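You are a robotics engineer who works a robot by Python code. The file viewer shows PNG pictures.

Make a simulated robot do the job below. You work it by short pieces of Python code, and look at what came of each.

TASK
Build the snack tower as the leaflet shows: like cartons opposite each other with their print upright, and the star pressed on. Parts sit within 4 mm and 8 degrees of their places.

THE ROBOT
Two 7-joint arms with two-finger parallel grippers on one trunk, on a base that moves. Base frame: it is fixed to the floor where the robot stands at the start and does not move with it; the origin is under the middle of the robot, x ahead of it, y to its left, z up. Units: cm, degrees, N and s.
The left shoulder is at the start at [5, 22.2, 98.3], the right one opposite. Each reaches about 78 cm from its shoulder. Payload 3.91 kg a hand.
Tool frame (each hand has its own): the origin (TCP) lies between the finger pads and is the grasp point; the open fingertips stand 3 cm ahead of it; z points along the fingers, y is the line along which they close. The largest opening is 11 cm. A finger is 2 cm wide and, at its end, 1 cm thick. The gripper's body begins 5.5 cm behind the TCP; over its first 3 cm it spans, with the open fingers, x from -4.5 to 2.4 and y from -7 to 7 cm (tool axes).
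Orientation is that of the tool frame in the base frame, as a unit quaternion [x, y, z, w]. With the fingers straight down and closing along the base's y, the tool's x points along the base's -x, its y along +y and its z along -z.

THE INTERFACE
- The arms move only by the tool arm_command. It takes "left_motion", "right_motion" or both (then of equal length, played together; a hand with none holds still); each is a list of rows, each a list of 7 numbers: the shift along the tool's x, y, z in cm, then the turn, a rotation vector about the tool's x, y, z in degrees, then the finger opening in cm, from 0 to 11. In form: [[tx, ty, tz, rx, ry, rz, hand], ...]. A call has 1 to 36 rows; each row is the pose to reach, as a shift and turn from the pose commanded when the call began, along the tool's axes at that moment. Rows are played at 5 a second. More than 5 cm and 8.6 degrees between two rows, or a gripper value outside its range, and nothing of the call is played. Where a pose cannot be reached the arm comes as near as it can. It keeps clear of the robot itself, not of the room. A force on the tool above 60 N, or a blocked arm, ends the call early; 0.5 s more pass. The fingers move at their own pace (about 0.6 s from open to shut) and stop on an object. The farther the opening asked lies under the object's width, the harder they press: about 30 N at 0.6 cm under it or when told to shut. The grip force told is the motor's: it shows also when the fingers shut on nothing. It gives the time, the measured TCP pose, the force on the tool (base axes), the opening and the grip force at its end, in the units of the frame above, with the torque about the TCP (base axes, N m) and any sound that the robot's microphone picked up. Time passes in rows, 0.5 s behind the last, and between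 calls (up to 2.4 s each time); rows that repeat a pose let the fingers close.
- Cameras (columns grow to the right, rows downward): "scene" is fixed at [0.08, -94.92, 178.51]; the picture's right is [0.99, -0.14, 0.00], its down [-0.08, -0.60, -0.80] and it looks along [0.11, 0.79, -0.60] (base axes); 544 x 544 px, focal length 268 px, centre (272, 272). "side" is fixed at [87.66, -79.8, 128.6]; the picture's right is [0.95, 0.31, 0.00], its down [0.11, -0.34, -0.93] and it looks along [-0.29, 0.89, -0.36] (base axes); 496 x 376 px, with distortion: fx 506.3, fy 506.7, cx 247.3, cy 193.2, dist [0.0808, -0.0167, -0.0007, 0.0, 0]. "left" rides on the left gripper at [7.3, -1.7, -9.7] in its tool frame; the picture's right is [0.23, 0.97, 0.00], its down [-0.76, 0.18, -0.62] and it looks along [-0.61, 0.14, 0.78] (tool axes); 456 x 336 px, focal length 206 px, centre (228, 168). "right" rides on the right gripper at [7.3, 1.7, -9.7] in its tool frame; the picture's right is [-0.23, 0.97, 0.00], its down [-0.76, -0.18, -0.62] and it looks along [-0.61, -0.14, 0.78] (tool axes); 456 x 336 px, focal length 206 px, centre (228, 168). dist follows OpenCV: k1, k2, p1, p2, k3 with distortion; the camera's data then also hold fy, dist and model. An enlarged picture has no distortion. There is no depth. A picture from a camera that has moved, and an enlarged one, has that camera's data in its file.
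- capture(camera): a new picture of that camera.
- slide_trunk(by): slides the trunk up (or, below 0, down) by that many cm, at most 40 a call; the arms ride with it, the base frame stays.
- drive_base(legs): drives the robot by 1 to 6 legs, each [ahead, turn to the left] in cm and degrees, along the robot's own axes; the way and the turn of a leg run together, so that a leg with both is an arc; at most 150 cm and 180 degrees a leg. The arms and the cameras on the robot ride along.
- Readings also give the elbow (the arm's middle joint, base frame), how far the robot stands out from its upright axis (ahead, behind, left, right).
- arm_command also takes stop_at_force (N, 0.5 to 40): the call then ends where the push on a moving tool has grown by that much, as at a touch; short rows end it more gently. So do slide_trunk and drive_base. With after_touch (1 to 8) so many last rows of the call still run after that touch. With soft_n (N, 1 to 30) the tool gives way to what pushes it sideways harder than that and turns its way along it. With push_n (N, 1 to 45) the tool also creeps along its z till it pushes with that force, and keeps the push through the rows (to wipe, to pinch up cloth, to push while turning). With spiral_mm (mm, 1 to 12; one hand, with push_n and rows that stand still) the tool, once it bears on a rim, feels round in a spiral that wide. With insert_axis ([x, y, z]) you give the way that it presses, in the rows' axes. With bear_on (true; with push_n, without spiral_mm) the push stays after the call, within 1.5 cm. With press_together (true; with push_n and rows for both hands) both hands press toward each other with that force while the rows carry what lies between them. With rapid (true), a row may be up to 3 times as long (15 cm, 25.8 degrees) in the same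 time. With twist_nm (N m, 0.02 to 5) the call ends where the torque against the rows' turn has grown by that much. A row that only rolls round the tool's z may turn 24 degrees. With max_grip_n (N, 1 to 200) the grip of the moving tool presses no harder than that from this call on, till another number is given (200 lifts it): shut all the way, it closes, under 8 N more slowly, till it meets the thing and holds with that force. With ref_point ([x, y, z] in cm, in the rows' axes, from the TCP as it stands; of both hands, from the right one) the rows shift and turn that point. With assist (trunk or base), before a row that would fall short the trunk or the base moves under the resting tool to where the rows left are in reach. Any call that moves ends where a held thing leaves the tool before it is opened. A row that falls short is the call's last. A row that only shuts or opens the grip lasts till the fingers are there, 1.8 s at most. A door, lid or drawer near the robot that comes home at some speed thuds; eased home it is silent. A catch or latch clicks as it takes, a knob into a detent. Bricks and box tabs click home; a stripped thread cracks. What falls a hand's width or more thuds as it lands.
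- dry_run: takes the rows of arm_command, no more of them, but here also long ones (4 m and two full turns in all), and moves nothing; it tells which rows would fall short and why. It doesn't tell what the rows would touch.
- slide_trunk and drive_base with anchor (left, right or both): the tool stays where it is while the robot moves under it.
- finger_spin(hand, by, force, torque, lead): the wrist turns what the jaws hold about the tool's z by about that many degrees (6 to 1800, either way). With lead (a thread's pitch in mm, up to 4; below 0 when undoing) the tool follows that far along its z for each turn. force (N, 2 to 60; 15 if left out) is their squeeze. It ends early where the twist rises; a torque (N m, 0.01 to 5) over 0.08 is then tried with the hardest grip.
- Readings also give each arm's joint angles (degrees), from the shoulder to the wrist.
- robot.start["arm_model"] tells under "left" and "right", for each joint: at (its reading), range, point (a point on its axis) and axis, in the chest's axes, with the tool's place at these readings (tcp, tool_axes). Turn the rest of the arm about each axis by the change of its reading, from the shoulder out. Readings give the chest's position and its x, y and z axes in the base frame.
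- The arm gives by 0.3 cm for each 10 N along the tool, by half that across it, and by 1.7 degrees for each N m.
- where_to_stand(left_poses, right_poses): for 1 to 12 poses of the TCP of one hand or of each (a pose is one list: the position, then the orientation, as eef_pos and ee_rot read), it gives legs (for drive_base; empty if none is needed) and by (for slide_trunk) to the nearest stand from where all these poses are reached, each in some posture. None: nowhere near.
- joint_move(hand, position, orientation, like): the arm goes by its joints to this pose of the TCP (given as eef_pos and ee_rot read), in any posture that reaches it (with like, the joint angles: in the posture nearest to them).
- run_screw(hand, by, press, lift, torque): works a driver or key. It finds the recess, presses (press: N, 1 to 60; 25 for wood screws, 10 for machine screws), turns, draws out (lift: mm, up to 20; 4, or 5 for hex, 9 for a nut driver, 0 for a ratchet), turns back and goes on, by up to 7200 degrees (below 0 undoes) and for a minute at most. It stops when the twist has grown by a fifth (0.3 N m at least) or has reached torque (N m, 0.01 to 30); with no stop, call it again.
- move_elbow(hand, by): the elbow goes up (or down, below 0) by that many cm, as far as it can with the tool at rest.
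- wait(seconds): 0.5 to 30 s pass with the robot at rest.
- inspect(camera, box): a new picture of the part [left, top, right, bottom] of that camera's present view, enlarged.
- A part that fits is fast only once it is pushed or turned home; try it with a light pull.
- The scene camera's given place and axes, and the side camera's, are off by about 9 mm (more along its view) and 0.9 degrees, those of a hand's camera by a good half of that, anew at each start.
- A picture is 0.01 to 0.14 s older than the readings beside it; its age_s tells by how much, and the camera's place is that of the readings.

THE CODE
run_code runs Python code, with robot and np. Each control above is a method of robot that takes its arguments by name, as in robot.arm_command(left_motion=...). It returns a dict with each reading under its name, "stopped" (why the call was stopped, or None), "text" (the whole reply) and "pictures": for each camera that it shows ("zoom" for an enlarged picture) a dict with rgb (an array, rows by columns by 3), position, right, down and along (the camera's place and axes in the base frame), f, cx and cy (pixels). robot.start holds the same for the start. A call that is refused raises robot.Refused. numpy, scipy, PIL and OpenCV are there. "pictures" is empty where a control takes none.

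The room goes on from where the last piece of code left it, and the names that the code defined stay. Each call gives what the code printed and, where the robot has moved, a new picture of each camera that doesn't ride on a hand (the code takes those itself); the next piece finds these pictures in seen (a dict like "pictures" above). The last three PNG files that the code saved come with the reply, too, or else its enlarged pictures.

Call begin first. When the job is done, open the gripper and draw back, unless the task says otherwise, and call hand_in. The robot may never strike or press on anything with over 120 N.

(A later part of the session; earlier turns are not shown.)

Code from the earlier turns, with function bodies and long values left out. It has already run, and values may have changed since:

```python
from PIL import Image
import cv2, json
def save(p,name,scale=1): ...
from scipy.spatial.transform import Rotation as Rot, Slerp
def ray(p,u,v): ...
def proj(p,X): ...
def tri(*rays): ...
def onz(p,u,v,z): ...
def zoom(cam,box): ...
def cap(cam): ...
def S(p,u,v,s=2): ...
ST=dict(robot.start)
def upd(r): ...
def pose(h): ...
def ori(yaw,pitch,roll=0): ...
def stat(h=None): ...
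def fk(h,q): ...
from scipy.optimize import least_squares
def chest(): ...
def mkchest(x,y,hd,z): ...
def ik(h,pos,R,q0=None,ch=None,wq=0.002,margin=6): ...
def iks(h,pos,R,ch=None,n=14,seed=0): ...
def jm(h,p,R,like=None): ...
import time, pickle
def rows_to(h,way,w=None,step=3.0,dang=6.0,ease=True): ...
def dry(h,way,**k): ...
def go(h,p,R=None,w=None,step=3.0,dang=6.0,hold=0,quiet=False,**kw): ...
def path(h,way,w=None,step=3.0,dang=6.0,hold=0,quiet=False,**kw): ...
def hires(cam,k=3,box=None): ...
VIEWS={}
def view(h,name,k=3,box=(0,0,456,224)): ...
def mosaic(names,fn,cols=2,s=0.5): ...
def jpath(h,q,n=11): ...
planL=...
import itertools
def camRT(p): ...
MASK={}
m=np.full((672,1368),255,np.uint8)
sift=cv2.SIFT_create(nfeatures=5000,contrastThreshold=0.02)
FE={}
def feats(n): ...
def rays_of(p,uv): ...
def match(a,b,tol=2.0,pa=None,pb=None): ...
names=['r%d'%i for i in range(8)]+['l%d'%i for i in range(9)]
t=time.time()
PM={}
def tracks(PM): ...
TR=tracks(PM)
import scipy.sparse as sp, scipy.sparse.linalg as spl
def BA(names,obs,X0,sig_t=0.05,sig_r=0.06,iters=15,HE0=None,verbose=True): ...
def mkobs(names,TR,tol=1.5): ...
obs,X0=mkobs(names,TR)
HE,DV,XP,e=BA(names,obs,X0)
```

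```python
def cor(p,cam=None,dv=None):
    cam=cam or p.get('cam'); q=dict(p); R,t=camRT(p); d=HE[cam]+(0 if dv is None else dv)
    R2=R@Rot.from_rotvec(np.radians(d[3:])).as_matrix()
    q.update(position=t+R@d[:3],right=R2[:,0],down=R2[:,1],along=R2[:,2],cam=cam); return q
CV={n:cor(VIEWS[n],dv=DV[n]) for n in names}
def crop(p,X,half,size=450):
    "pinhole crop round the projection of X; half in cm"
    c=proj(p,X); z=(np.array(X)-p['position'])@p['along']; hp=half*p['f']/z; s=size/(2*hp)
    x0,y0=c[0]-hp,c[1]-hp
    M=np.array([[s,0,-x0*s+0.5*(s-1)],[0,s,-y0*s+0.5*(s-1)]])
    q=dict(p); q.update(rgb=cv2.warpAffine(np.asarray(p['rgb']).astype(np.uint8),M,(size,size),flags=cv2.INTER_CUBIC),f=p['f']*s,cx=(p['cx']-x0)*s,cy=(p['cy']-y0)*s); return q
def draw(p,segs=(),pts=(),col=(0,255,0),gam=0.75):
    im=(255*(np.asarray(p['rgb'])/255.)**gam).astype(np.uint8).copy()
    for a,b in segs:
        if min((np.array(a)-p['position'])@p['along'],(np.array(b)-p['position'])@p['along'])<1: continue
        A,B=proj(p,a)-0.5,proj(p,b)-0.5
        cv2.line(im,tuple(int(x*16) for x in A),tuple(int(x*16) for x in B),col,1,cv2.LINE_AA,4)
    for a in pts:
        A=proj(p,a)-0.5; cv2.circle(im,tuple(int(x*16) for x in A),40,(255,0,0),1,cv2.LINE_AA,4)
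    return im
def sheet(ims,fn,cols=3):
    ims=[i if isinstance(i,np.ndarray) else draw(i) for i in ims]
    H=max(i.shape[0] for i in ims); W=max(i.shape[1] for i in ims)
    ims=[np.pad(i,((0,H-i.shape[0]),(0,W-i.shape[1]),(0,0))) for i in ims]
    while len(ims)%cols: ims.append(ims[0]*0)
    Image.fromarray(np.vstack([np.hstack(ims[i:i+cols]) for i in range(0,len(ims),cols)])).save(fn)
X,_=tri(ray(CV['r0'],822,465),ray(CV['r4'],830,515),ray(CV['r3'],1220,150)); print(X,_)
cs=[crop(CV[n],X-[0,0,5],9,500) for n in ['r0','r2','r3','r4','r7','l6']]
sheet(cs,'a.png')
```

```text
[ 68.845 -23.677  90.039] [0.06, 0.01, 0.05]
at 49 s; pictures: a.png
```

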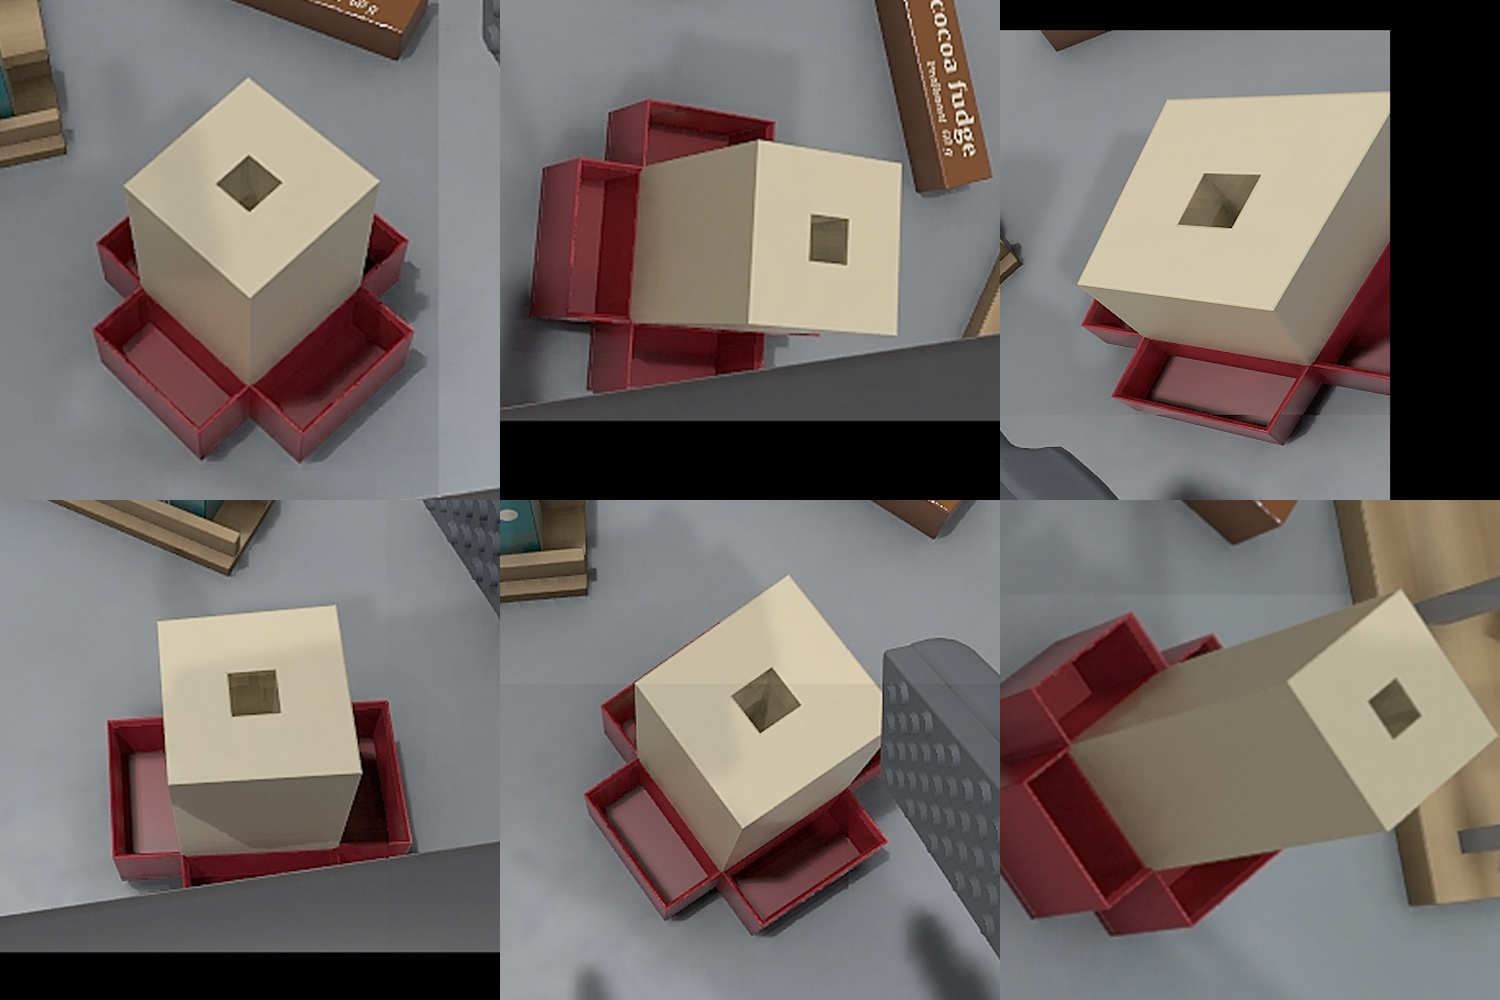

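```python
def T(cs,pts,cols=3,size=500,show=True,name=''):
    rs=[]
    for u,v in pts:
        i=int(v//size)*cols+int(u//size); rs.append(ray(cs[i],u%size,v%size))
    X,e=tri(*rs)
    if show: print(name,X,e)
    return X
n_=T(cs,[(250,296),(749,323),(1079,285),(169,785),(742,826),(1393,830)],name='near')
l_=T(cs,[(124,187),(758,140),(1275,309),(158,622),(636,685),(1288,682)],name='left?')
l_=T(cs,[(124,187),(758,140),(158,622),(636,685),(1288,682)],name='left')
f_=T(cs,[(248,78),(901,163),(335,605),(789,575),(1399,591)],name='far')
r_=T(cs,[(379,181),(897,335),(361,773)],name='right')
n_=T(cs,[(250,296),(749,323),(169,785),(742,826),(1393,830)],name='near')
for a,b in [(n_,l_),(l_,f_),(f_,r_),(r_,n_)]: print(np.linalg.norm(a-b),np.degrees(np.arctan2((b-a)[1],(b-a)[0])))
h1=T(cs,[(217,184),(811,214),(227,673),(731,700),(1368,701)],name='hole l')
h2=T(cs,[(249,155),(848,217),(276,670),(773,668),(1396,677)],name='hole f')
h3=T(cs,[(281,183),(847,265),(280,714),(802,703),(1421,714)],name='hole r')
h4=T(cs,[(249,212),(809,263),(231,717),(761,734),(1395,739)],name='hole n')
print([np.linalg.norm(a-b) for a,b in [(h1,h2),(h2,h3),(h3,h4),(h4,h1)]])
p1=T(cs,[(94,329),(581,158),(108,720),(584,793)],name='pocket left outer far')
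p2=T(cs,[(201,432),(568,318),(113,857),(666,905)],name='pocket left outer near')
p3=T(cs,[(249,388),(631,322),(724,872),(1151,869)],name='pocket root near')
p4=T(cs,[(414,332),(889,842)],name='pocket right outer far')
p5=T(cs,[(301,434),(759,926)],name='pocket right outer near')
b1=T(cs,[(204,460),(531,316),(667,919),(122,880)],name='bottom')
print(np.linalg.norm(p1-p2),np.linalg.norm(p2-p3),np.linalg.norm(p4-p5),np.linalg.norm(p5-p3))
```

```text
near [ 65.191 -22.076  91.471] [1.07, 0.78, 3.97, 1.33, 0.79, 0.85]
left? [ 68.957 -20.275  89.689] [0.95, 1.03, 4.65, 0.92, 0.95, 0.94]
left [ 69.75  -19.66   89.759] [0.02, 0.03, 0.03, 0.04, 0.02]
far [ 73.011 -24.43   89.783] [0.0, 0.03, 0.01, 0.02, 0.02]
right [ 68.21  -27.674  89.819] [0.01, 0.02, 0.02]
near [ 64.989 -22.894  89.879] [0.01, 0.05, 0.06, 0.06, 0.05]
5.755766546310342 34.18322542957484
5.777918331711596 -55.63801296019665
5.7944525042485315 -145.9511863267951
5.764610474622752 123.96670907457677
hole l [ 69.163 -22.616  89.822] [0.04, 0.03, 0.02, 0.11, 0.05]
hole f [ 70.063 -23.876  89.767] [0.01, 0.06, 0.02, 0.04, 0.03]
hole r [ 68.818 -24.712  89.779] [0.05, 0.02, 0.07, 0.05, 0.05]
hole n [ 67.918 -23.473  89.848] [0.02, 0.05, 0.03, 0.01, 0.07]
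[np.float64(1.5500321504899939), np.float64(1.499367475790053), np.float64(1.5323335152253295), np.float64(1.5110954924116342)]
pocket left outer far [ 68.325 -17.52   81.606] [0.04, 0.01, 0.01, 0.04]
pocket left outer near [ 63.576 -20.763  81.633] [0.08, 0.06, 0.05, 0.15]
pocket root near [ 65.024 -22.935  81.419] [0.08, 0.01, 0.05, 0.06]
pocket right outer far [ 66.032 -29.155  81.569] [0.02, 0.02]
pocket right outer near [ 62.847 -24.289  81.629] [0.03, 0.03]
bottom [ 63.551 -20.785  78.064] [0.05, 0.04, 0.06, 0.06]
5.751068595701231 2.6194448520374114 5.816378218645228 2.5726421975453238
at 49 s; pictures: none, as the robot has not moved
```

```python
cs=[crop(CV[n],[84,0.5,86],18,750) for n in ['r1','r7','l4','l6']]
sheet(cs,'a.png',2)
```

```text
at 49 s; pictures: a.png
```

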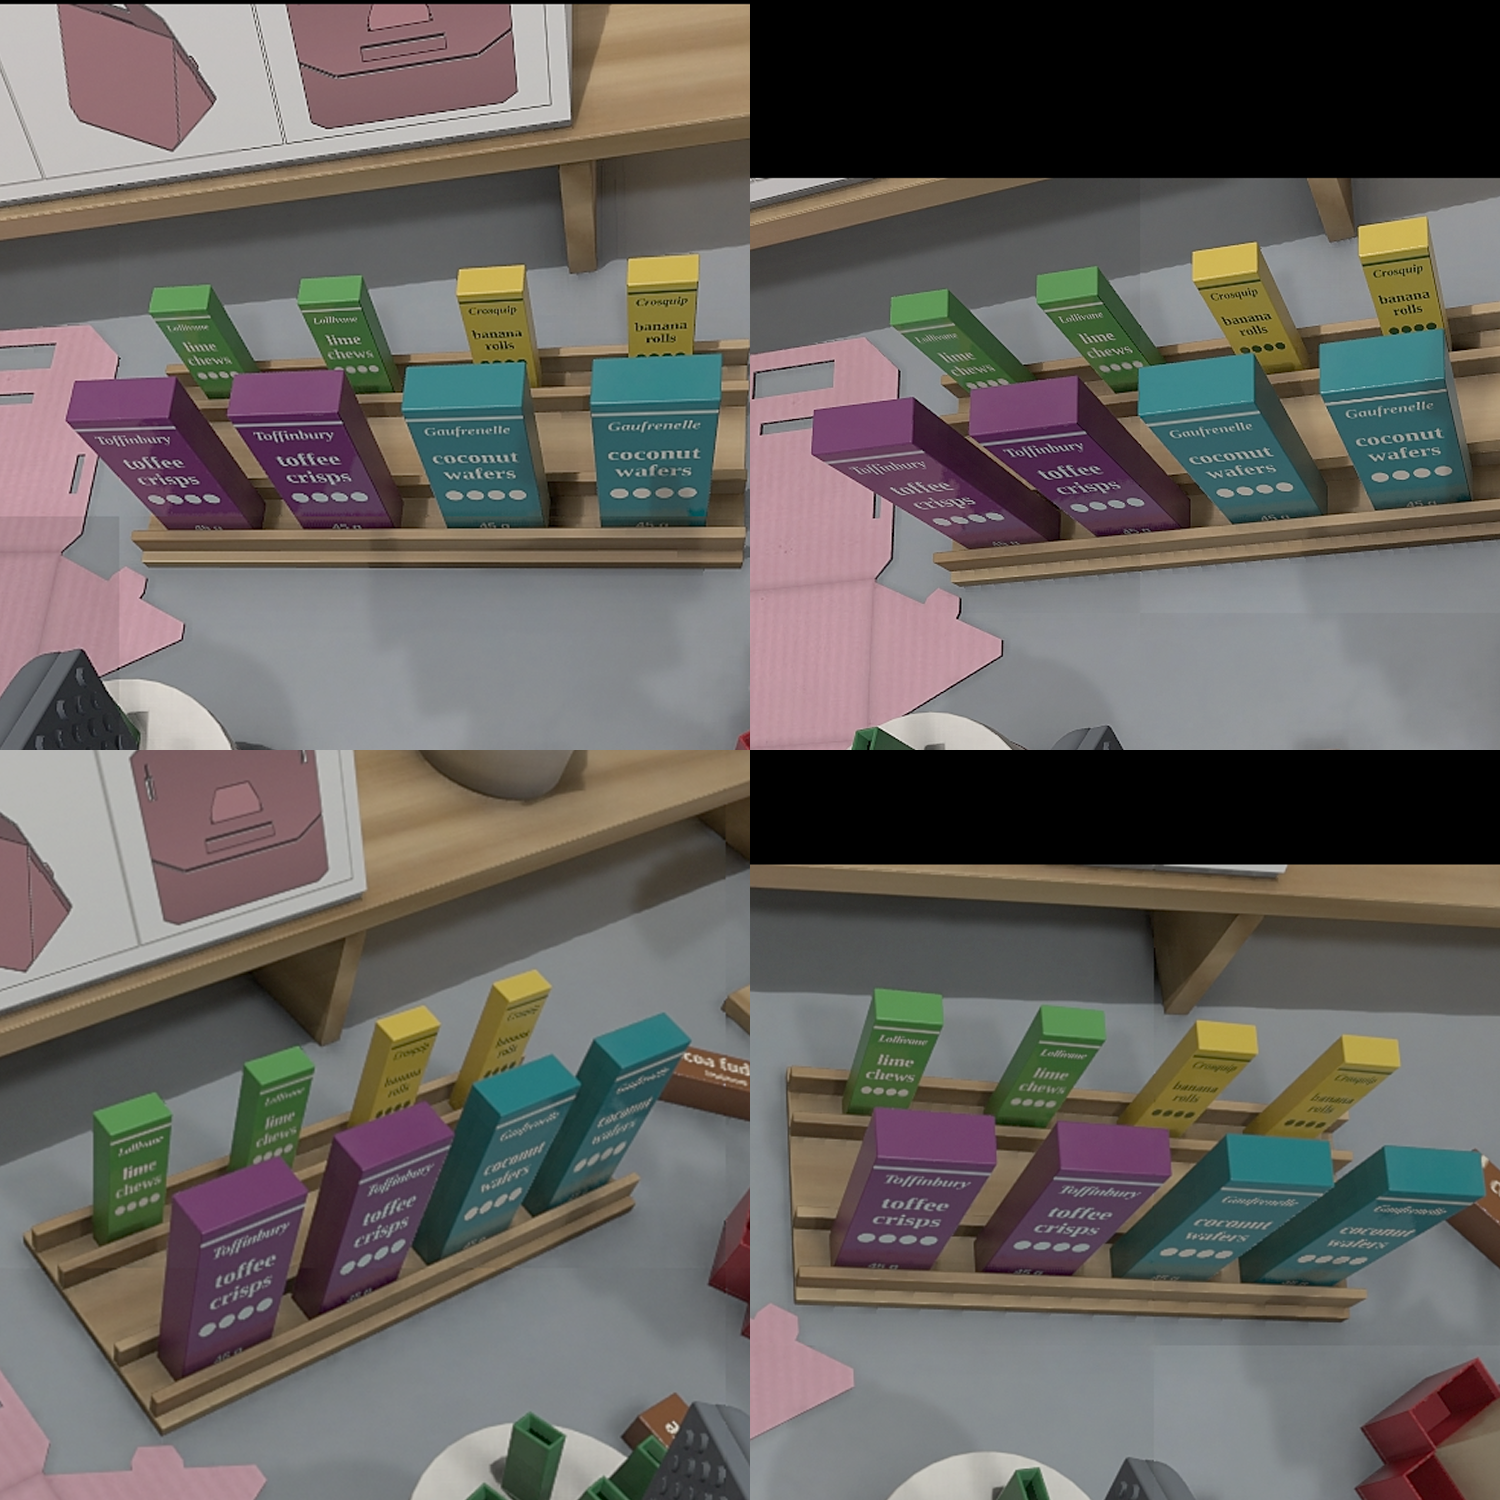

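```python
C0={
'P1':[[(66,421),(812,459),(188,1229),(872,1165)],[(169,421),(915,443),(307,1188),(996,1168)],[(178,378),(913,398),(277,1155),(995,1112)],[(75,381),(815,411),(172,1189),(875,1108)]],
'P2':[[(228,418),(970,438),(358,1172),(1058,1173)],[(344,415),(1079,421),(455,1132),(1170,1175)],[(348,371),(1077,377),(423,1103),(1168,1128)],[(235,375),(973,390),(334,1133),(1058,1122)]],
'T1':[[(401,412),(1139,418),(498,1119),(1223,1184)],[(524,407),(1255,400),(580,1084),(1333,1187)],[(524,362),(1252,355),(551,1054),(1329,1138)],[(406,368),(1140,370),(472,1085),(1228,1135)]],
'T2':[[(591,405),(1320,392),(618,1070),(1385,1196)],[(721,400),(1448,378),(690,1039),(1484,1198)],[(720,355),(1444,328),(666,1014),(1479,1152)],[(594,360),(1321,344),(594,1040),(1387,1146)]],
'G1':[[(149,315),(890,324),(106,1134),(875,1019)],[(211,312),(949,317),(173,1113),(943,1023)],[(210,286),(948,290),(157,1093),(941,995)],[(154,289),(893,297),(93,1112),(876,989)]],
'G2':[[(298,306),(1036,303),(257,1084),(1041,1037)],[(362,303),(1098,293),(314,1066),(1105,1040)],[(361,276),(1096,267),(298,1047),(1103,1011)],[(302,279),(1038,275),(245,1064),(1042,1006)]],
'Y1':[[(457,297),(1193,279),(390,1040),(1197,1049)],[(526,293),(1258,270),(439,1024),(1257,1053)],[(524,265),(1256,242),(424,1006),(1255,1025)],[(460,269),(1194,252),(376,1021),(1198,1021)]],
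'Y2':[[(628,287),(1359,256),(507,1001),(1343,1064)],[(698,284),(1429,246),(550,987),(1399,1067)],[(698,255),(1427,217),(536,970),(1397,1039)],[(630,259),(1360,227),(492,983),(1344,1035)]]}
CART={}
for k,v in C0.items():
    P=np.array([T(cs,q,2,750,False) for q in v]); c=P.mean(0)
    u=(P[0]-P[1]+P[3]-P[2])/2; t=(P[3]-P[0]+P[2]-P[1])/2
    CART[k]=dict(c=c,w=np.linalg.norm(u),t=np.linalg.norm(t),yaw=np.degrees(np.arctan2(u[1],u[0]))-90)
    print(k,c,round(CART[k]['w'],2),round(CART[k]['t'],2),round(CART[k]['yaw'],1))
T(cs,[(108,1243)][:1]+[(847,1112)],2,750,name='G1 bottom near left')
T(cs,[(185,1379),(831,1268)],2,750,name='P1 near left at rail')
T(cs,[(132,540),(934,561),(155,1400),(796,1277)],2,750,name='rail top')
T(cs,[(146,566),(956,587),(164,1436),(795,1303)],2,750,name='rack bottom')
```

```text
P1 [80.242 11.14  89.452] 5.26 2.11 0.9
P2 [80.421  3.066 89.427] 5.23 2.11 2.0
T1 [80.576 -4.879 89.454] 5.2 2.08 1.9
T2 [ 80.757 -12.938  89.478] 5.17 2.05 1.5
G1 [88.221 11.273 86.677] 3.21 1.34 0.7
G2 [88.407  3.285 86.678] 3.16 1.34 1.3
Y1 [88.63  -4.744 86.674] 3.17 1.33 1.3
Y2 [ 88.788 -12.748  86.686] 3.13 1.38 0.8
G1 bottom near left [87.469 12.82  79.891] [0.02, 0.02]
P1 near left at rail [78.39  14.009 80.831] [0.01, 0.01]
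rail top [78.329 15.572 79.97 ] [0.06, 0.03, 0.15, 0.14]
rack bottom [77.526 15.477 78.277] [0.05, 0.04, 0.05, 0.06]
at 49 s; pictures: none, as the robot has not moved
```

```python
planL=[([52,44,112],ori(45,25,0)),([48,54,110],ori(15,28,0)),([45,50,100],ori(30,8,0)),([60,44,112],ori(75,30,0))]
print(dry('left',planL))
q=ST['left_joint angles']
for p,R in planL:
    q,e,pts=ik('left',p,R,q); print(q.round(0),round(e,2),pts[3].round(0),pts[5].round(0))
```

```text
every row is in reach
[-31. 123.  34. 109.  49. -77. -85.] 0.0 [ 15.  47. 124.] [ 40.  32. 120.]
[ -26.   83.   48.  104.   63.  -56. -153.] 0.0 [  5.  52. 108.] [ 32.  50. 119.]
[ -11.   45.   24.  124.    1.  -53. -135.] 0.0 [ 3. 44. 90.] [ 29.  41. 103.]
[  72.   13.  -10.   62.  -41. -102. -133.] 0.0 [ 33.  29. 103.] [ 56.  28. 121.]
at 49 s; pictures: scene, side
```

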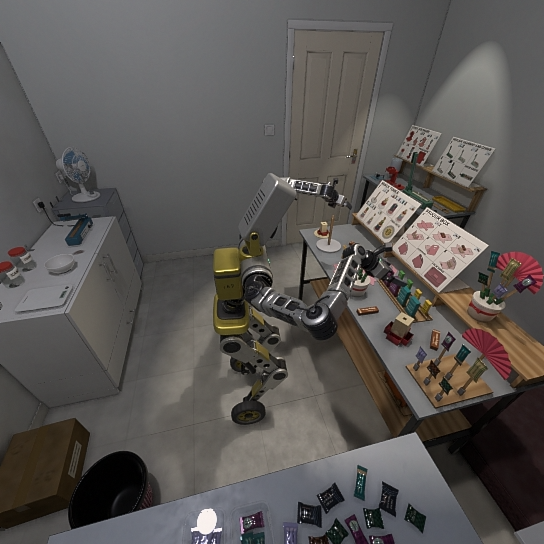

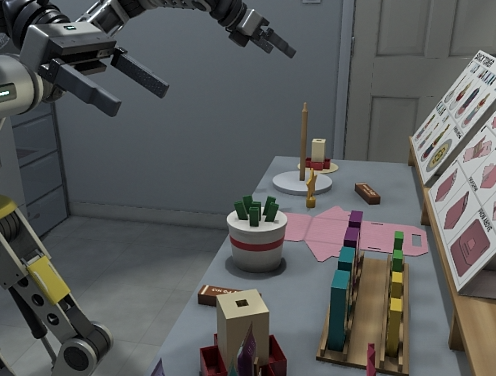

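```python
planL=[([60,44,113],ori(70,30,0)),([52,44,112],ori(45,25,0)),([48,54,110],ori(15,28,0)),([45,50,100],ori(30,8,0))]
for i,(p,R) in enumerate(planL):
    go('left',p,R,hold=2); view('left','p%d'%(i+1)); CV['p%d'%(i+1)]=cor(VIEWS['p%d'%(i+1)])
mosaic(['p%d'%i for i in range(1,5)],'a.png',2,0.6)
```

```text
left at [ 59.96  44.15 112.96] err [-0.04  0.15 -0.04] [ 0.032 -0.109 -0.177] F [0.7, -0.4, 0.8] w 11.01 g 0.1 J [-55.4, 146.5, 49.0, 66.5, 63.7, -88.1, -85.0] stop: None
["left joints allow a turn about the tool's z of: [80.0, -260.0]"]
left at [ 52.04  43.73 111.93] err [ 0.04 -0.27 -0.07] [ 0.145 -0.224 -0.245] F [0.8, 0.4, -0.4] w 11.01 g 0.1 J [-37.3, 119.6, 43.1, 108.8, 46.9, -80.3, -88.3] stop: None
["left joints allow a turn about the tool's z of: [100.0, -270.0]"]
left at [ 48.05  54.1  110.04] err [0.05 0.1  0.04] [0.254 0.106 0.176] F [0.2, 0.2, 0.2] w 11.01 g 0.0 J [-20.1, 82.6, 43.2, 103.5, 62.5, -57.0, -153.4] stop: None
["left joints allow a turn about the tool's z of: [20.0, -360.0]"]
left at [45.08 49.84 99.84] err [ 0.08 -0.16 -0.16] [-0.246  0.165  0.092] F [-0.9, 0.8, -0.2] w 11.01 g 0.0 J [-20.5, 59.5, 22.6, 124.3, -2.6, -54.3, -114.8] stop: None
["left joints allow a turn about the tool's z of: [80.0, -240.0]"]
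at 56 s; pictures: scene, side, a.png
```

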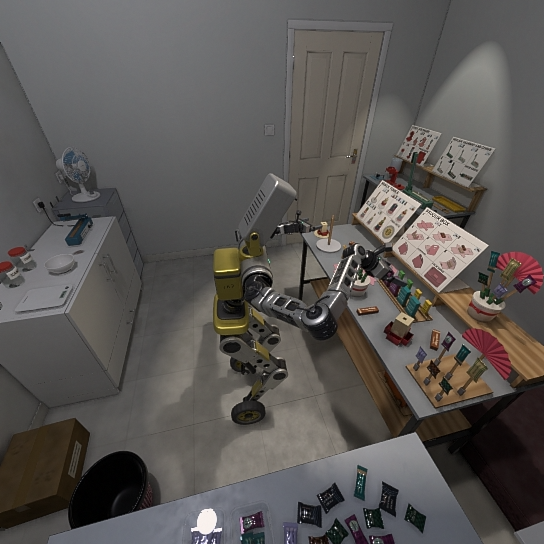

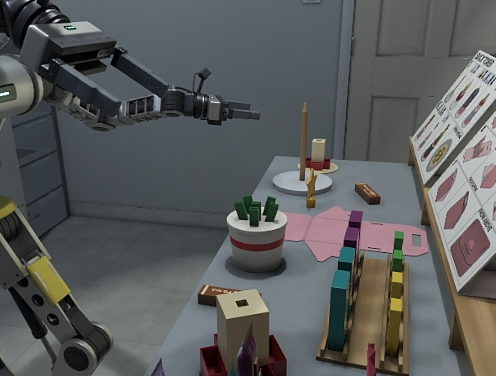

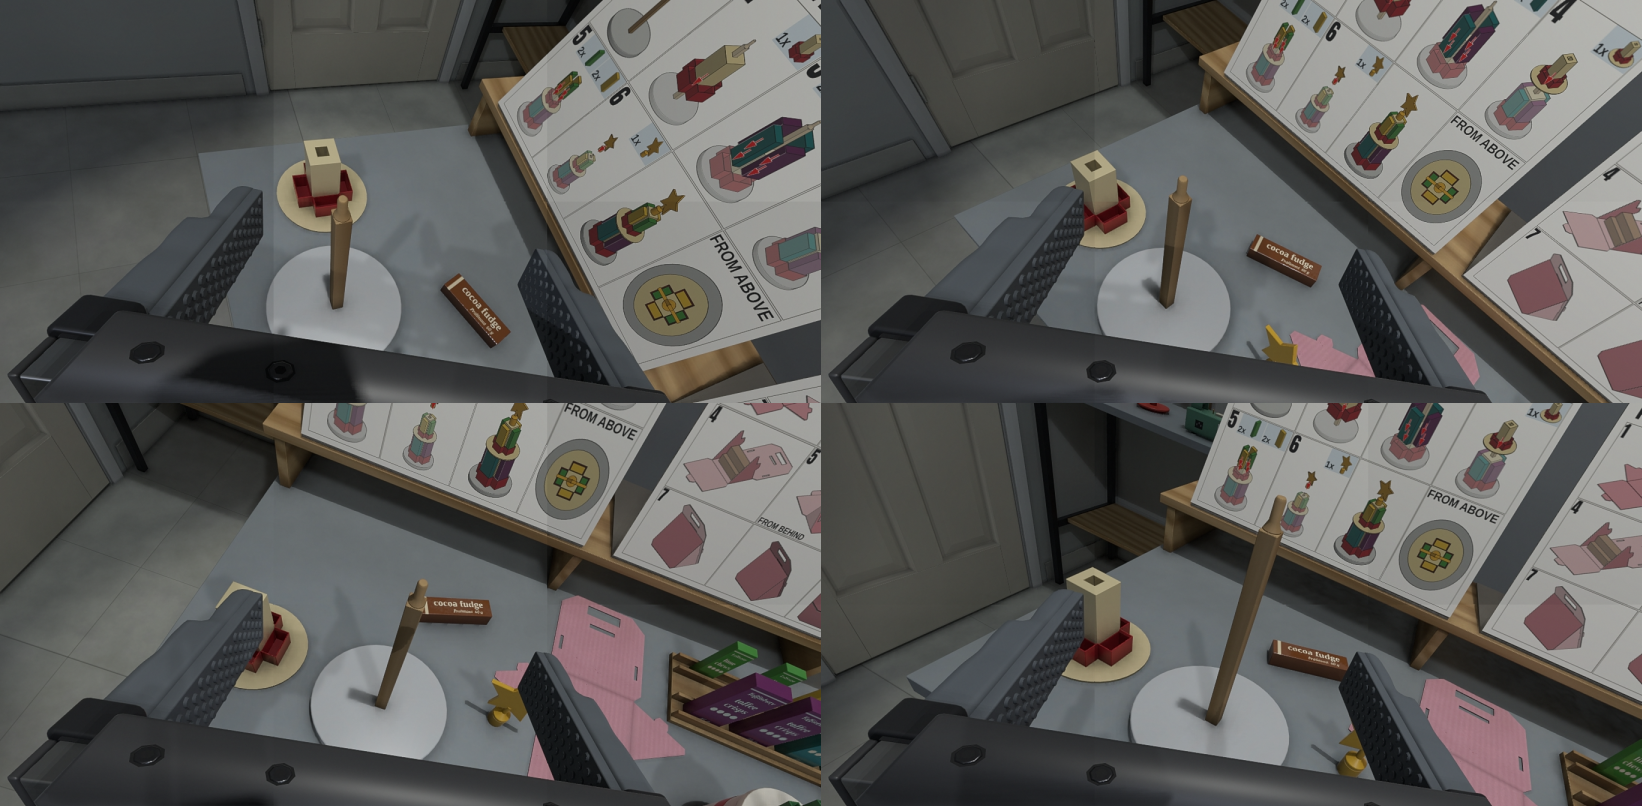

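```python
new=['p1','p2','p3','p4']
for a in new:
    for b in names+[x for x in new if x<a]: PM[b,a]=match(b,a)
names=names+new
TR=tracks(PM); obs,X0=mkobs(names,TR); print(len(obs),len(X0))
HE,DV,XP,e=BA(names,obs,X0)
CV={n:cor(VIEWS[n],dv=DV[n]) for n in names}
for n in new: print(DV[n])
Xt,er=tri(ray(CV['p1'],342/.6,197/.6),ray(CV['p2'],(1183-821)/.6,178/.6),ray(CV['p3'],423/.6,(581-403)/.6),ray(CV['p4'],(1281-821)/.6,(497-403)/.6)); print(Xt,er)
cs=[crop(CV[n],Xt-[0,0,2],2.5,400) for n in new]+[crop(CV[n],[Xt[0],Xt[1],80],3,400) for n in new]
sheet(cs,'a.png',4)
cs2=[crop(CV[n],[61,76,82],8,500) for n in ['p1','p2','p4','l8']]
sheet(cs2,'b.png',2)
```

```text
5187 1233
median px 0.2161481143607012 frac<1.5 0.9406207827260459
left [ 0.205  0.391 -0.802 -0.043  0.516  0.246] sd [0.03  0.033 0.047 0.031 0.031 0.04 ]
right [ 0.079  0.111  0.661 -0.084  0.423  0.045] sd [0.045 0.043 0.053 0.043 0.038 0.045]
view dev rms [0.047 0.033 0.044 0.042 0.04  0.047]
[-0.04   0.008  0.02  -0.031 -0.009  0.017]
[ 0.098  0.056  0.027 -0.098  0.036  0.015]
[-0.038 -0.001 -0.013 -0.002  0.004 -0.042]
[ 0.036 -0.023  0.002  0.05   0.029  0.067]
[ 60.522  55.855 101.764] [0.05, 0.05, 0.06, 0.04]
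at 56 s; pictures: a.png, b.png
```

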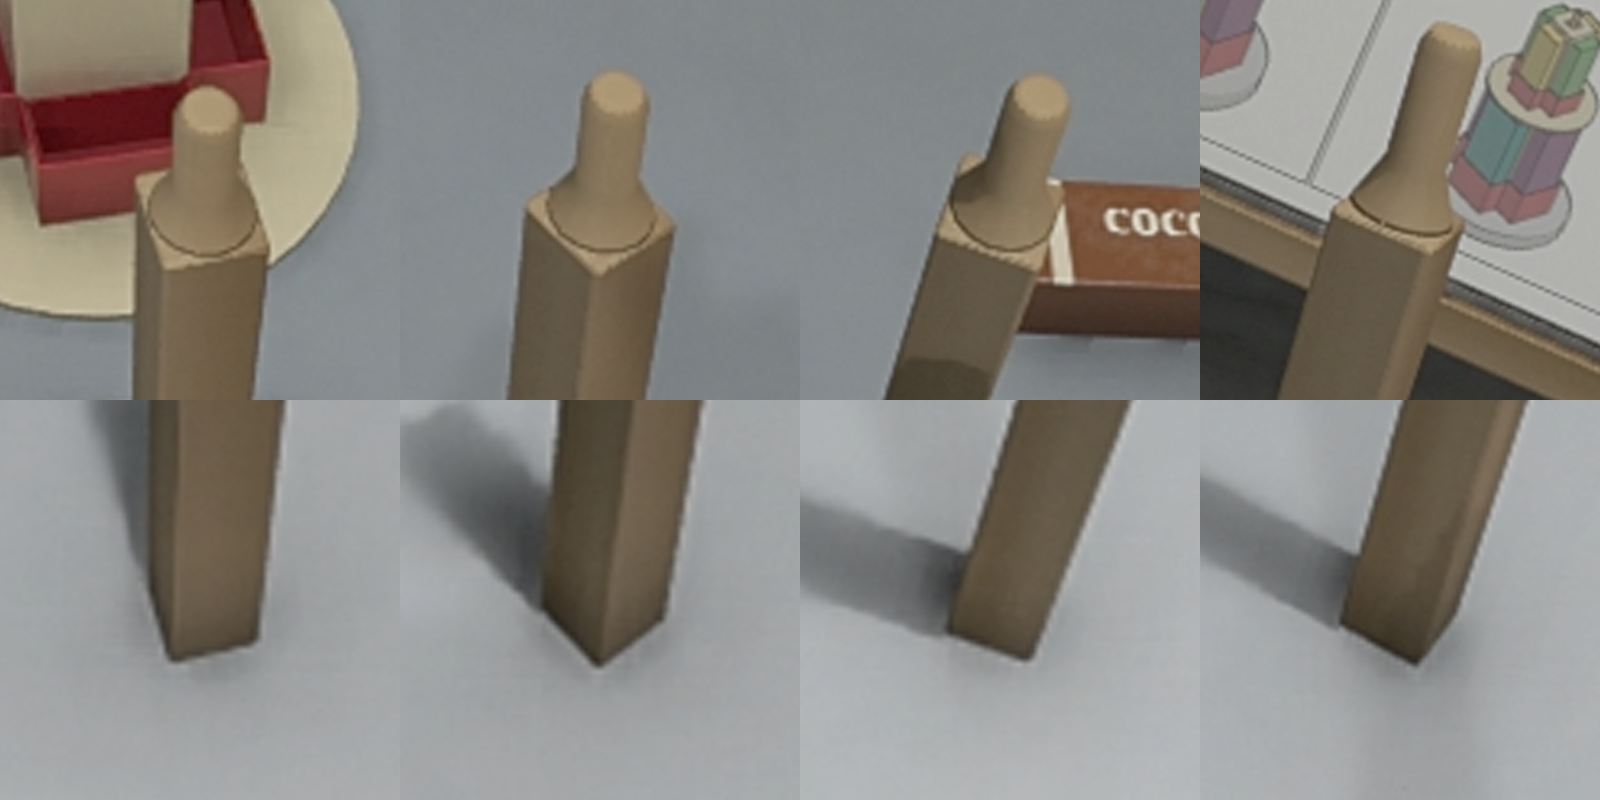

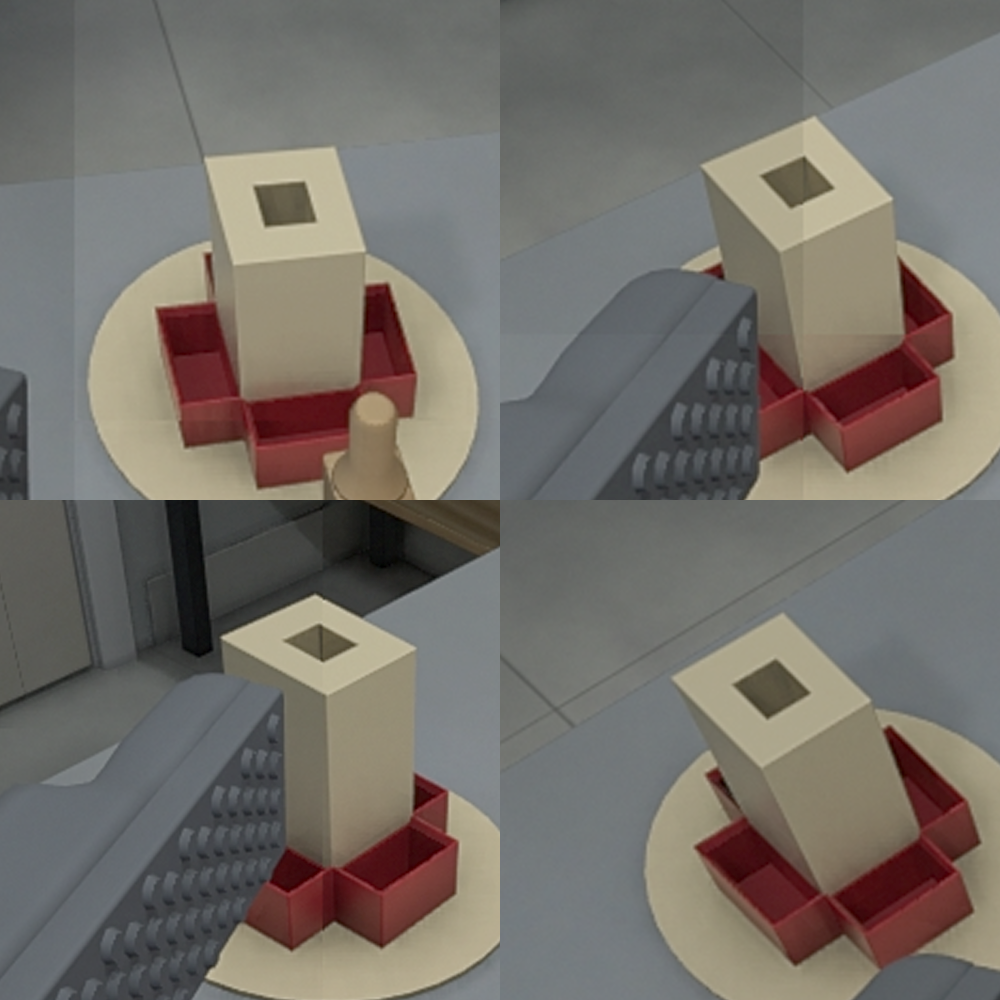

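```python
from scipy.ndimage import map_coordinates, gaussian_filter
def boxe(c,R,hx,hy,z0,z1,top=True,bot=False,vert=True,vz=None):
    "edges (A,B,normals) of a box round axis point c"
    E=[]; c=np.array(c,float); M=R.as_matrix(); P=lambda x,y,z:c+M@np.array([x,y,z])
    S4=[(1,1),(-1,1),(-1,-1),(1,-1)]; N4=[M[:,1],-M[:,0],-M[:,1],M[:,0]]
    v0,v1=vz or (z0,z1)
    for i in range(4):
        a,b=S4[i],S4[(i+1)%4]
        if top: E.append((P(a[0]*hx,a[1]*hy,z1),P(b[0]*hx,b[1]*hy,z1),[M[:,2],N4[i]]))
        if bot: E.append((P(a[0]*hx,a[1]*hy,z0),P(b[0]*hx,b[1]*hy,z0),[N4[i]]))
        if vert: E.append((P(a[0]*hx,a[1]*hy,v0),P(a[0]*hx,a[1]*hy,v1),[N4[i],N4[i-1]]))
    return E
def vis(p,E): return [(a,b) for a,b,ns in E if ns is None or any((p['position']-a)@n>0 for n in ns)]
def Rz(a): return Rot.from_euler('z',a,degrees=True)
def fit(model,x0,views,rng=(6,3,2),prior=None,ns=14,thr=2.0,verbose=True):
    x0=np.array(x0,float); x=x0.copy()
    G=[gaussian_filter(np.asarray(p['rgb']).astype(np.float32),(0.8,0.8,0)) for p in views]
    for rg in rng:
        E=model(x); M=[]
        for iv,p in enumerate(views):
            for ie,(a,b,nn) in enumerate(E):
                if nn is not None and not any((p['position']-a)@n>0.05*np.linalg.norm(p['position']-a) for n in nn): continue
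                A,B=proj(p,a),proj(p,b); L=np.linalg.norm(B-A)
                if L<4: continue
                n=np.array([-(B-A)[1],(B-A)[0]])/L; tdir=(B-A)/L
                for s in np.linspace(0.12,0.88,int(np.clip(L/4,3,ns))):
                    c=proj(p,a+(b-a)*s); H,W=G[iv].shape[:2]
                    if not(rg+2<c[0]<W-rg-2 and rg+2<c[1]<H-rg-2): continue
                    mk=p.get('mask')
                    if mk is not None and not mk[int(c[1]),int(c[0])]: continue
                    ts=np.arange(-rg-1,rg+1.01,0.25); pr=0
                    for o in(-1.5,0,1.5):
                        q=c+o*tdir+ts[:,None]*n-0.5
                        pr=pr+np.stack([map_coordinates(G[iv][...,k],[q[:,1],q[:,0]],order=1) for k in range(3)],1)/3
                    g=np.linalg.norm(pr[4:]-pr[:-4],axis=1); tt=ts[2:-2]; j=np.argmax(g*np.exp(-0.5*(tt/(1.5*rg))**2))
                    if g[j]<thr or j in(0,len(g)-1): continue
                    M.append((iv,ie,s,*(c+tt[j]*n),*n))
        M=np.array(M)
        def res(x):
            E=model(x); A=np.array([e[0] for e in E]); B=np.array([e[1] for e in E]); r=np.zeros(len(M))
            for iv,p in enumerate(views):
                m=M[:,0]==iv
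                if m.any():
                    ie=M[m,1].astype(int); r[m]=((proj(p,A[ie]+(B[ie]-A[ie])*M[m,2:3])-M[m,3:5])*M[m,5:7]).sum(1)
            return r if prior is None else np.r_[r,(x-x0)/np.array(prior)*0.3]
        s=least_squares(res,x,loss='soft_l1' if rg>3 else 'cauchy',f_scale=0.7); x=s.x
    r=res(x)[:len(M)]
    if verbose: print('fit',x,'n',len(M),'med',np.median(abs(r)).round(2),'inl',(abs(r)<1).mean().round(2))
    return x
T(cs,[(172,660),(600,665),(1031,660),(1418,664)],4,400,name='pole foot')
T(cs,[(163,270),(599,277),(1040,268),(1452,250)],4,400,name='pole shoulder')
polem=lambda x:boxe([x[0],x[1],0],Rz(x[2]),x[3]/2,x[3]/2,80,99,top=False)
xp=fit(polem,[60.52,55.85,0,1.25],[CV[n] for n in new+['l8']],ns=30)
def tierm(x,h=None):
    return boxe([x[0],x[1],x[2]],Rz(x[3]),x[4]/2,x[4]/2,-5,0)+boxe([x[0],x[1],x[2]],Rz(x[3]),x[5]/2,x[5]/2,-5,0,vert=False)
a=T(cs2,[(235,263),(780,251),(326,696),(763,765)],2,500); b=T(cs2,[(334,147),(815,117),(316,595),(784,613)],2,500); c=T(cs2,[(365,251),(891,199),(416,648),(870,702)],2,500)
xu=fit(tierm,[*((a+b)/2),np.degrees(np.arctan2((c-a)[1],(c-a)[0])),np.linalg.norm(c-a),1.5],[CV[n] for n in ['p1','p2','p4','l8']],rng=(3,2,2))
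xl=fit(tierm,[69,-23.67,89.8,34.2,5.8,1.5],[CV[n] for n in ['r0','r2','r3','r4','r7','l6','l1','l4']],rng=(3,2,2))
T(cs2,[(256,446),(848,429),(383,892),(871,934)],2,500,name='upper pocket outer corner')
T(cs2,[(258,488),(848,471),(383,946),(880,968)],2,500,name='upper pocket outer bottom')
T(cs2,[(244,400),(807,393),(333,870),(828,897)],2,500,name='upper pocket root')
sheet([draw(c_,vis(c_,polem(xp))) for c_ in cs],'a.png',4)
sheet([draw(c_,vis(c_,tierm(xu))) for c_ in cs2],'b.png',4)
```

```text
pole foot [59.985 55.088 79.646] [0.02, 0.03, 0.02, 0.02]
pole shoulder [59.892 54.935 99.694] [0.02, 0.06, 0.12, 0.15]
fit [60.549 55.803  4.55   1.344] n 420 med 0.24 inl 1.0
 [60.074 71.654 86.574] [0.02, 0.02, 0.01, 0.03]
 [63.529 75.491 86.768] [0.02, 0.02, 0.02, 0.02]
 [63.722 71.693 86.77 ] [0.02, 0.02, 0.02, 0.03]
fit [61.767 73.524 86.715  3.196  3.828  1.498] n 384 med 0.24 inl 0.98
fit [ 68.965 -23.699  89.778  34.182   5.813   1.519] n 839 med 0.24 inl 0.98
upper pocket outer corner [60.246 69.591 80.538] [0.12, 0.11, 0.08, 0.09]
upper pocket outer bottom [60.145 69.622 78.346] [0.04, 0.04, 0.03, 0.11]
upper pocket root [60.075 71.571 80.286] [0.03, 0.04, 0.04, 0.04]
at 56 s; pictures: a.png, b.png
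```

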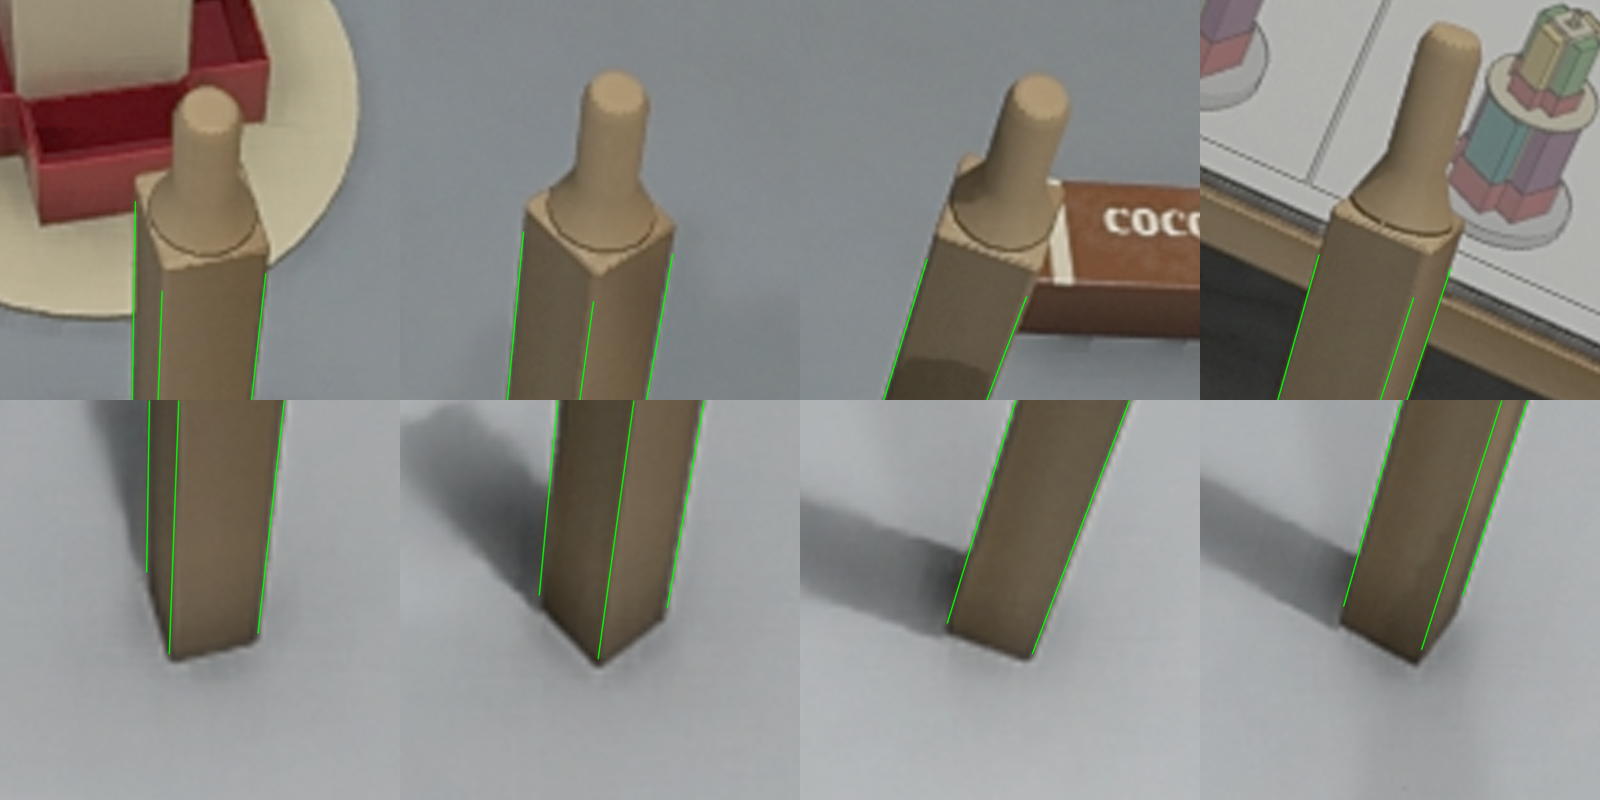

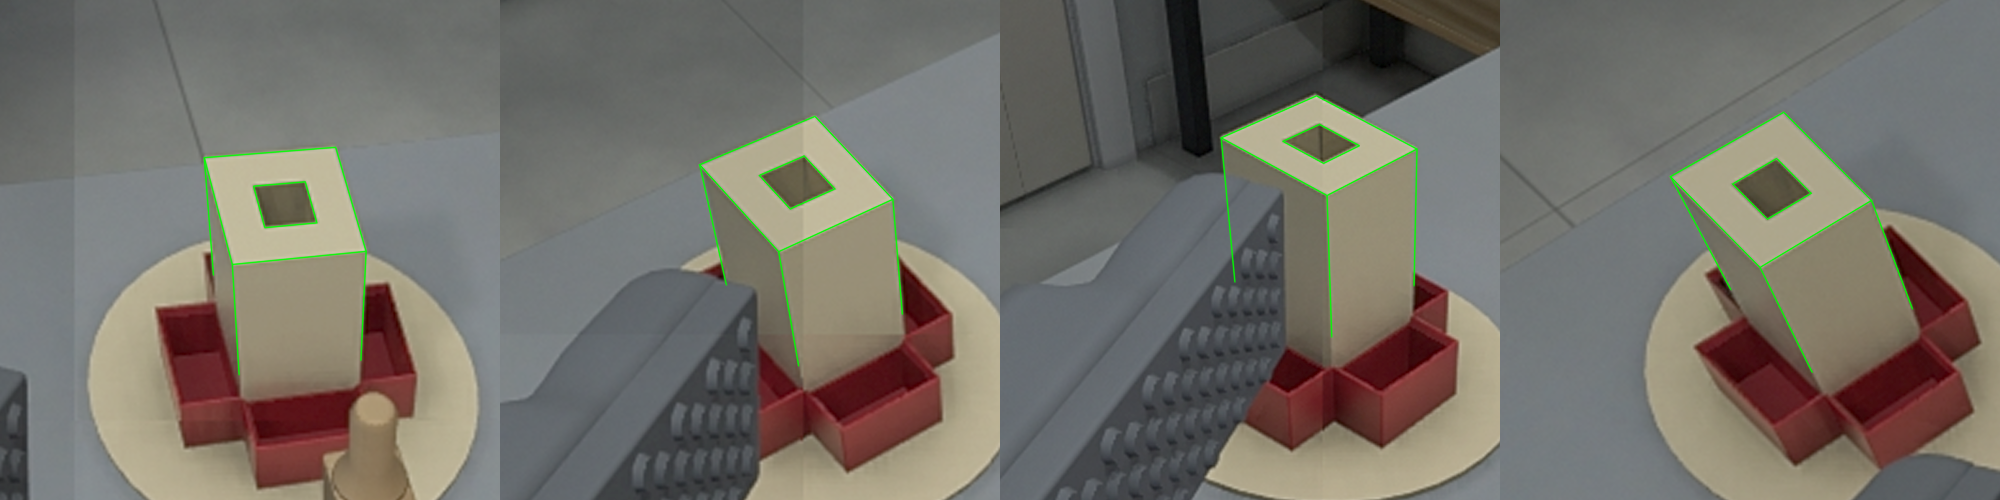

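```python
def cartm(x): return boxe(x[:3],Rz(x[3]),x[4]/2,x[5]/2,-3,0)
vs=[CV[n] for n in ['r0','r1','r2','r3','r4','r5','r6','r7','l1','l2','l3','l4','l5','l6']]
for v in vs: v['mask']=MASK[v['cam']]
for k,c in CART.items():
    print(k,end=' '); x=fit(cartm,[*c['c'],c['yaw'],c['t'],c['w']],vs,rng=(2,2)); c['x']=x
sd=hires('side',4,[186,94,434,376]); print(sd['rgb'].shape,sd['f'],sd['tiles'][:2]); 
scn=hires('scene',6,[290,200,470,380]); print(scn['rgb'].shape,scn['f'])
ALL=polem(xp)+tierm(xu)+tierm(xl)+sum([cartm(c['x']) for c in CART.values()],[])
sheet([draw(sd,vis(sd,ALL))],'a.png',1); sheet([draw(scn,vis(scn,ALL))],'b.png',1)
```

```text
P1 fit [80.176 11.114 89.535  1.175  2.171  5.16 ] n 770 med 0.22 inl 0.98
P2 fit [80.348  3.097 89.552  1.308  2.188  5.149] n 858 med 0.2 inl 0.97
T1 fit [80.536 -4.916 89.542  1.331  2.181  5.164] n 831 med 0.16 inl 0.98
T2 fit [ 80.724 -12.933  89.54    1.556   2.181   5.174] n 765 med 0.19 inl 0.97
G1 fit [88.194 11.295 86.723  1.163  1.484  3.153] n 656 med 0.2 inl 0.99
G2 fit [88.371  3.282 86.732  1.053  1.49   3.147] n 652 med 0.2 inl 0.97
Y1 fit [88.564 -4.732 86.727  1.206  1.49   3.154] n 650 med 0.19 inl 0.98
Y2 fit [ 88.748 -12.751  86.727   1.918   1.488   3.173] n 596 med 0.21 inl 0.97
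(1122, 988, 3) 2027.8 [(2027.8, 245.1, 395.7, (np.float64(87.66), np.float64(-79.8), np.float64(128.6))), (2030.5, -247.8, 395.6, (np.float64(87.66), np.float64(-79.8), np.float64(128.6)))]
(1085, 1085, 3) 1602.4
at 56 s; pictures: a.png, b.png
```

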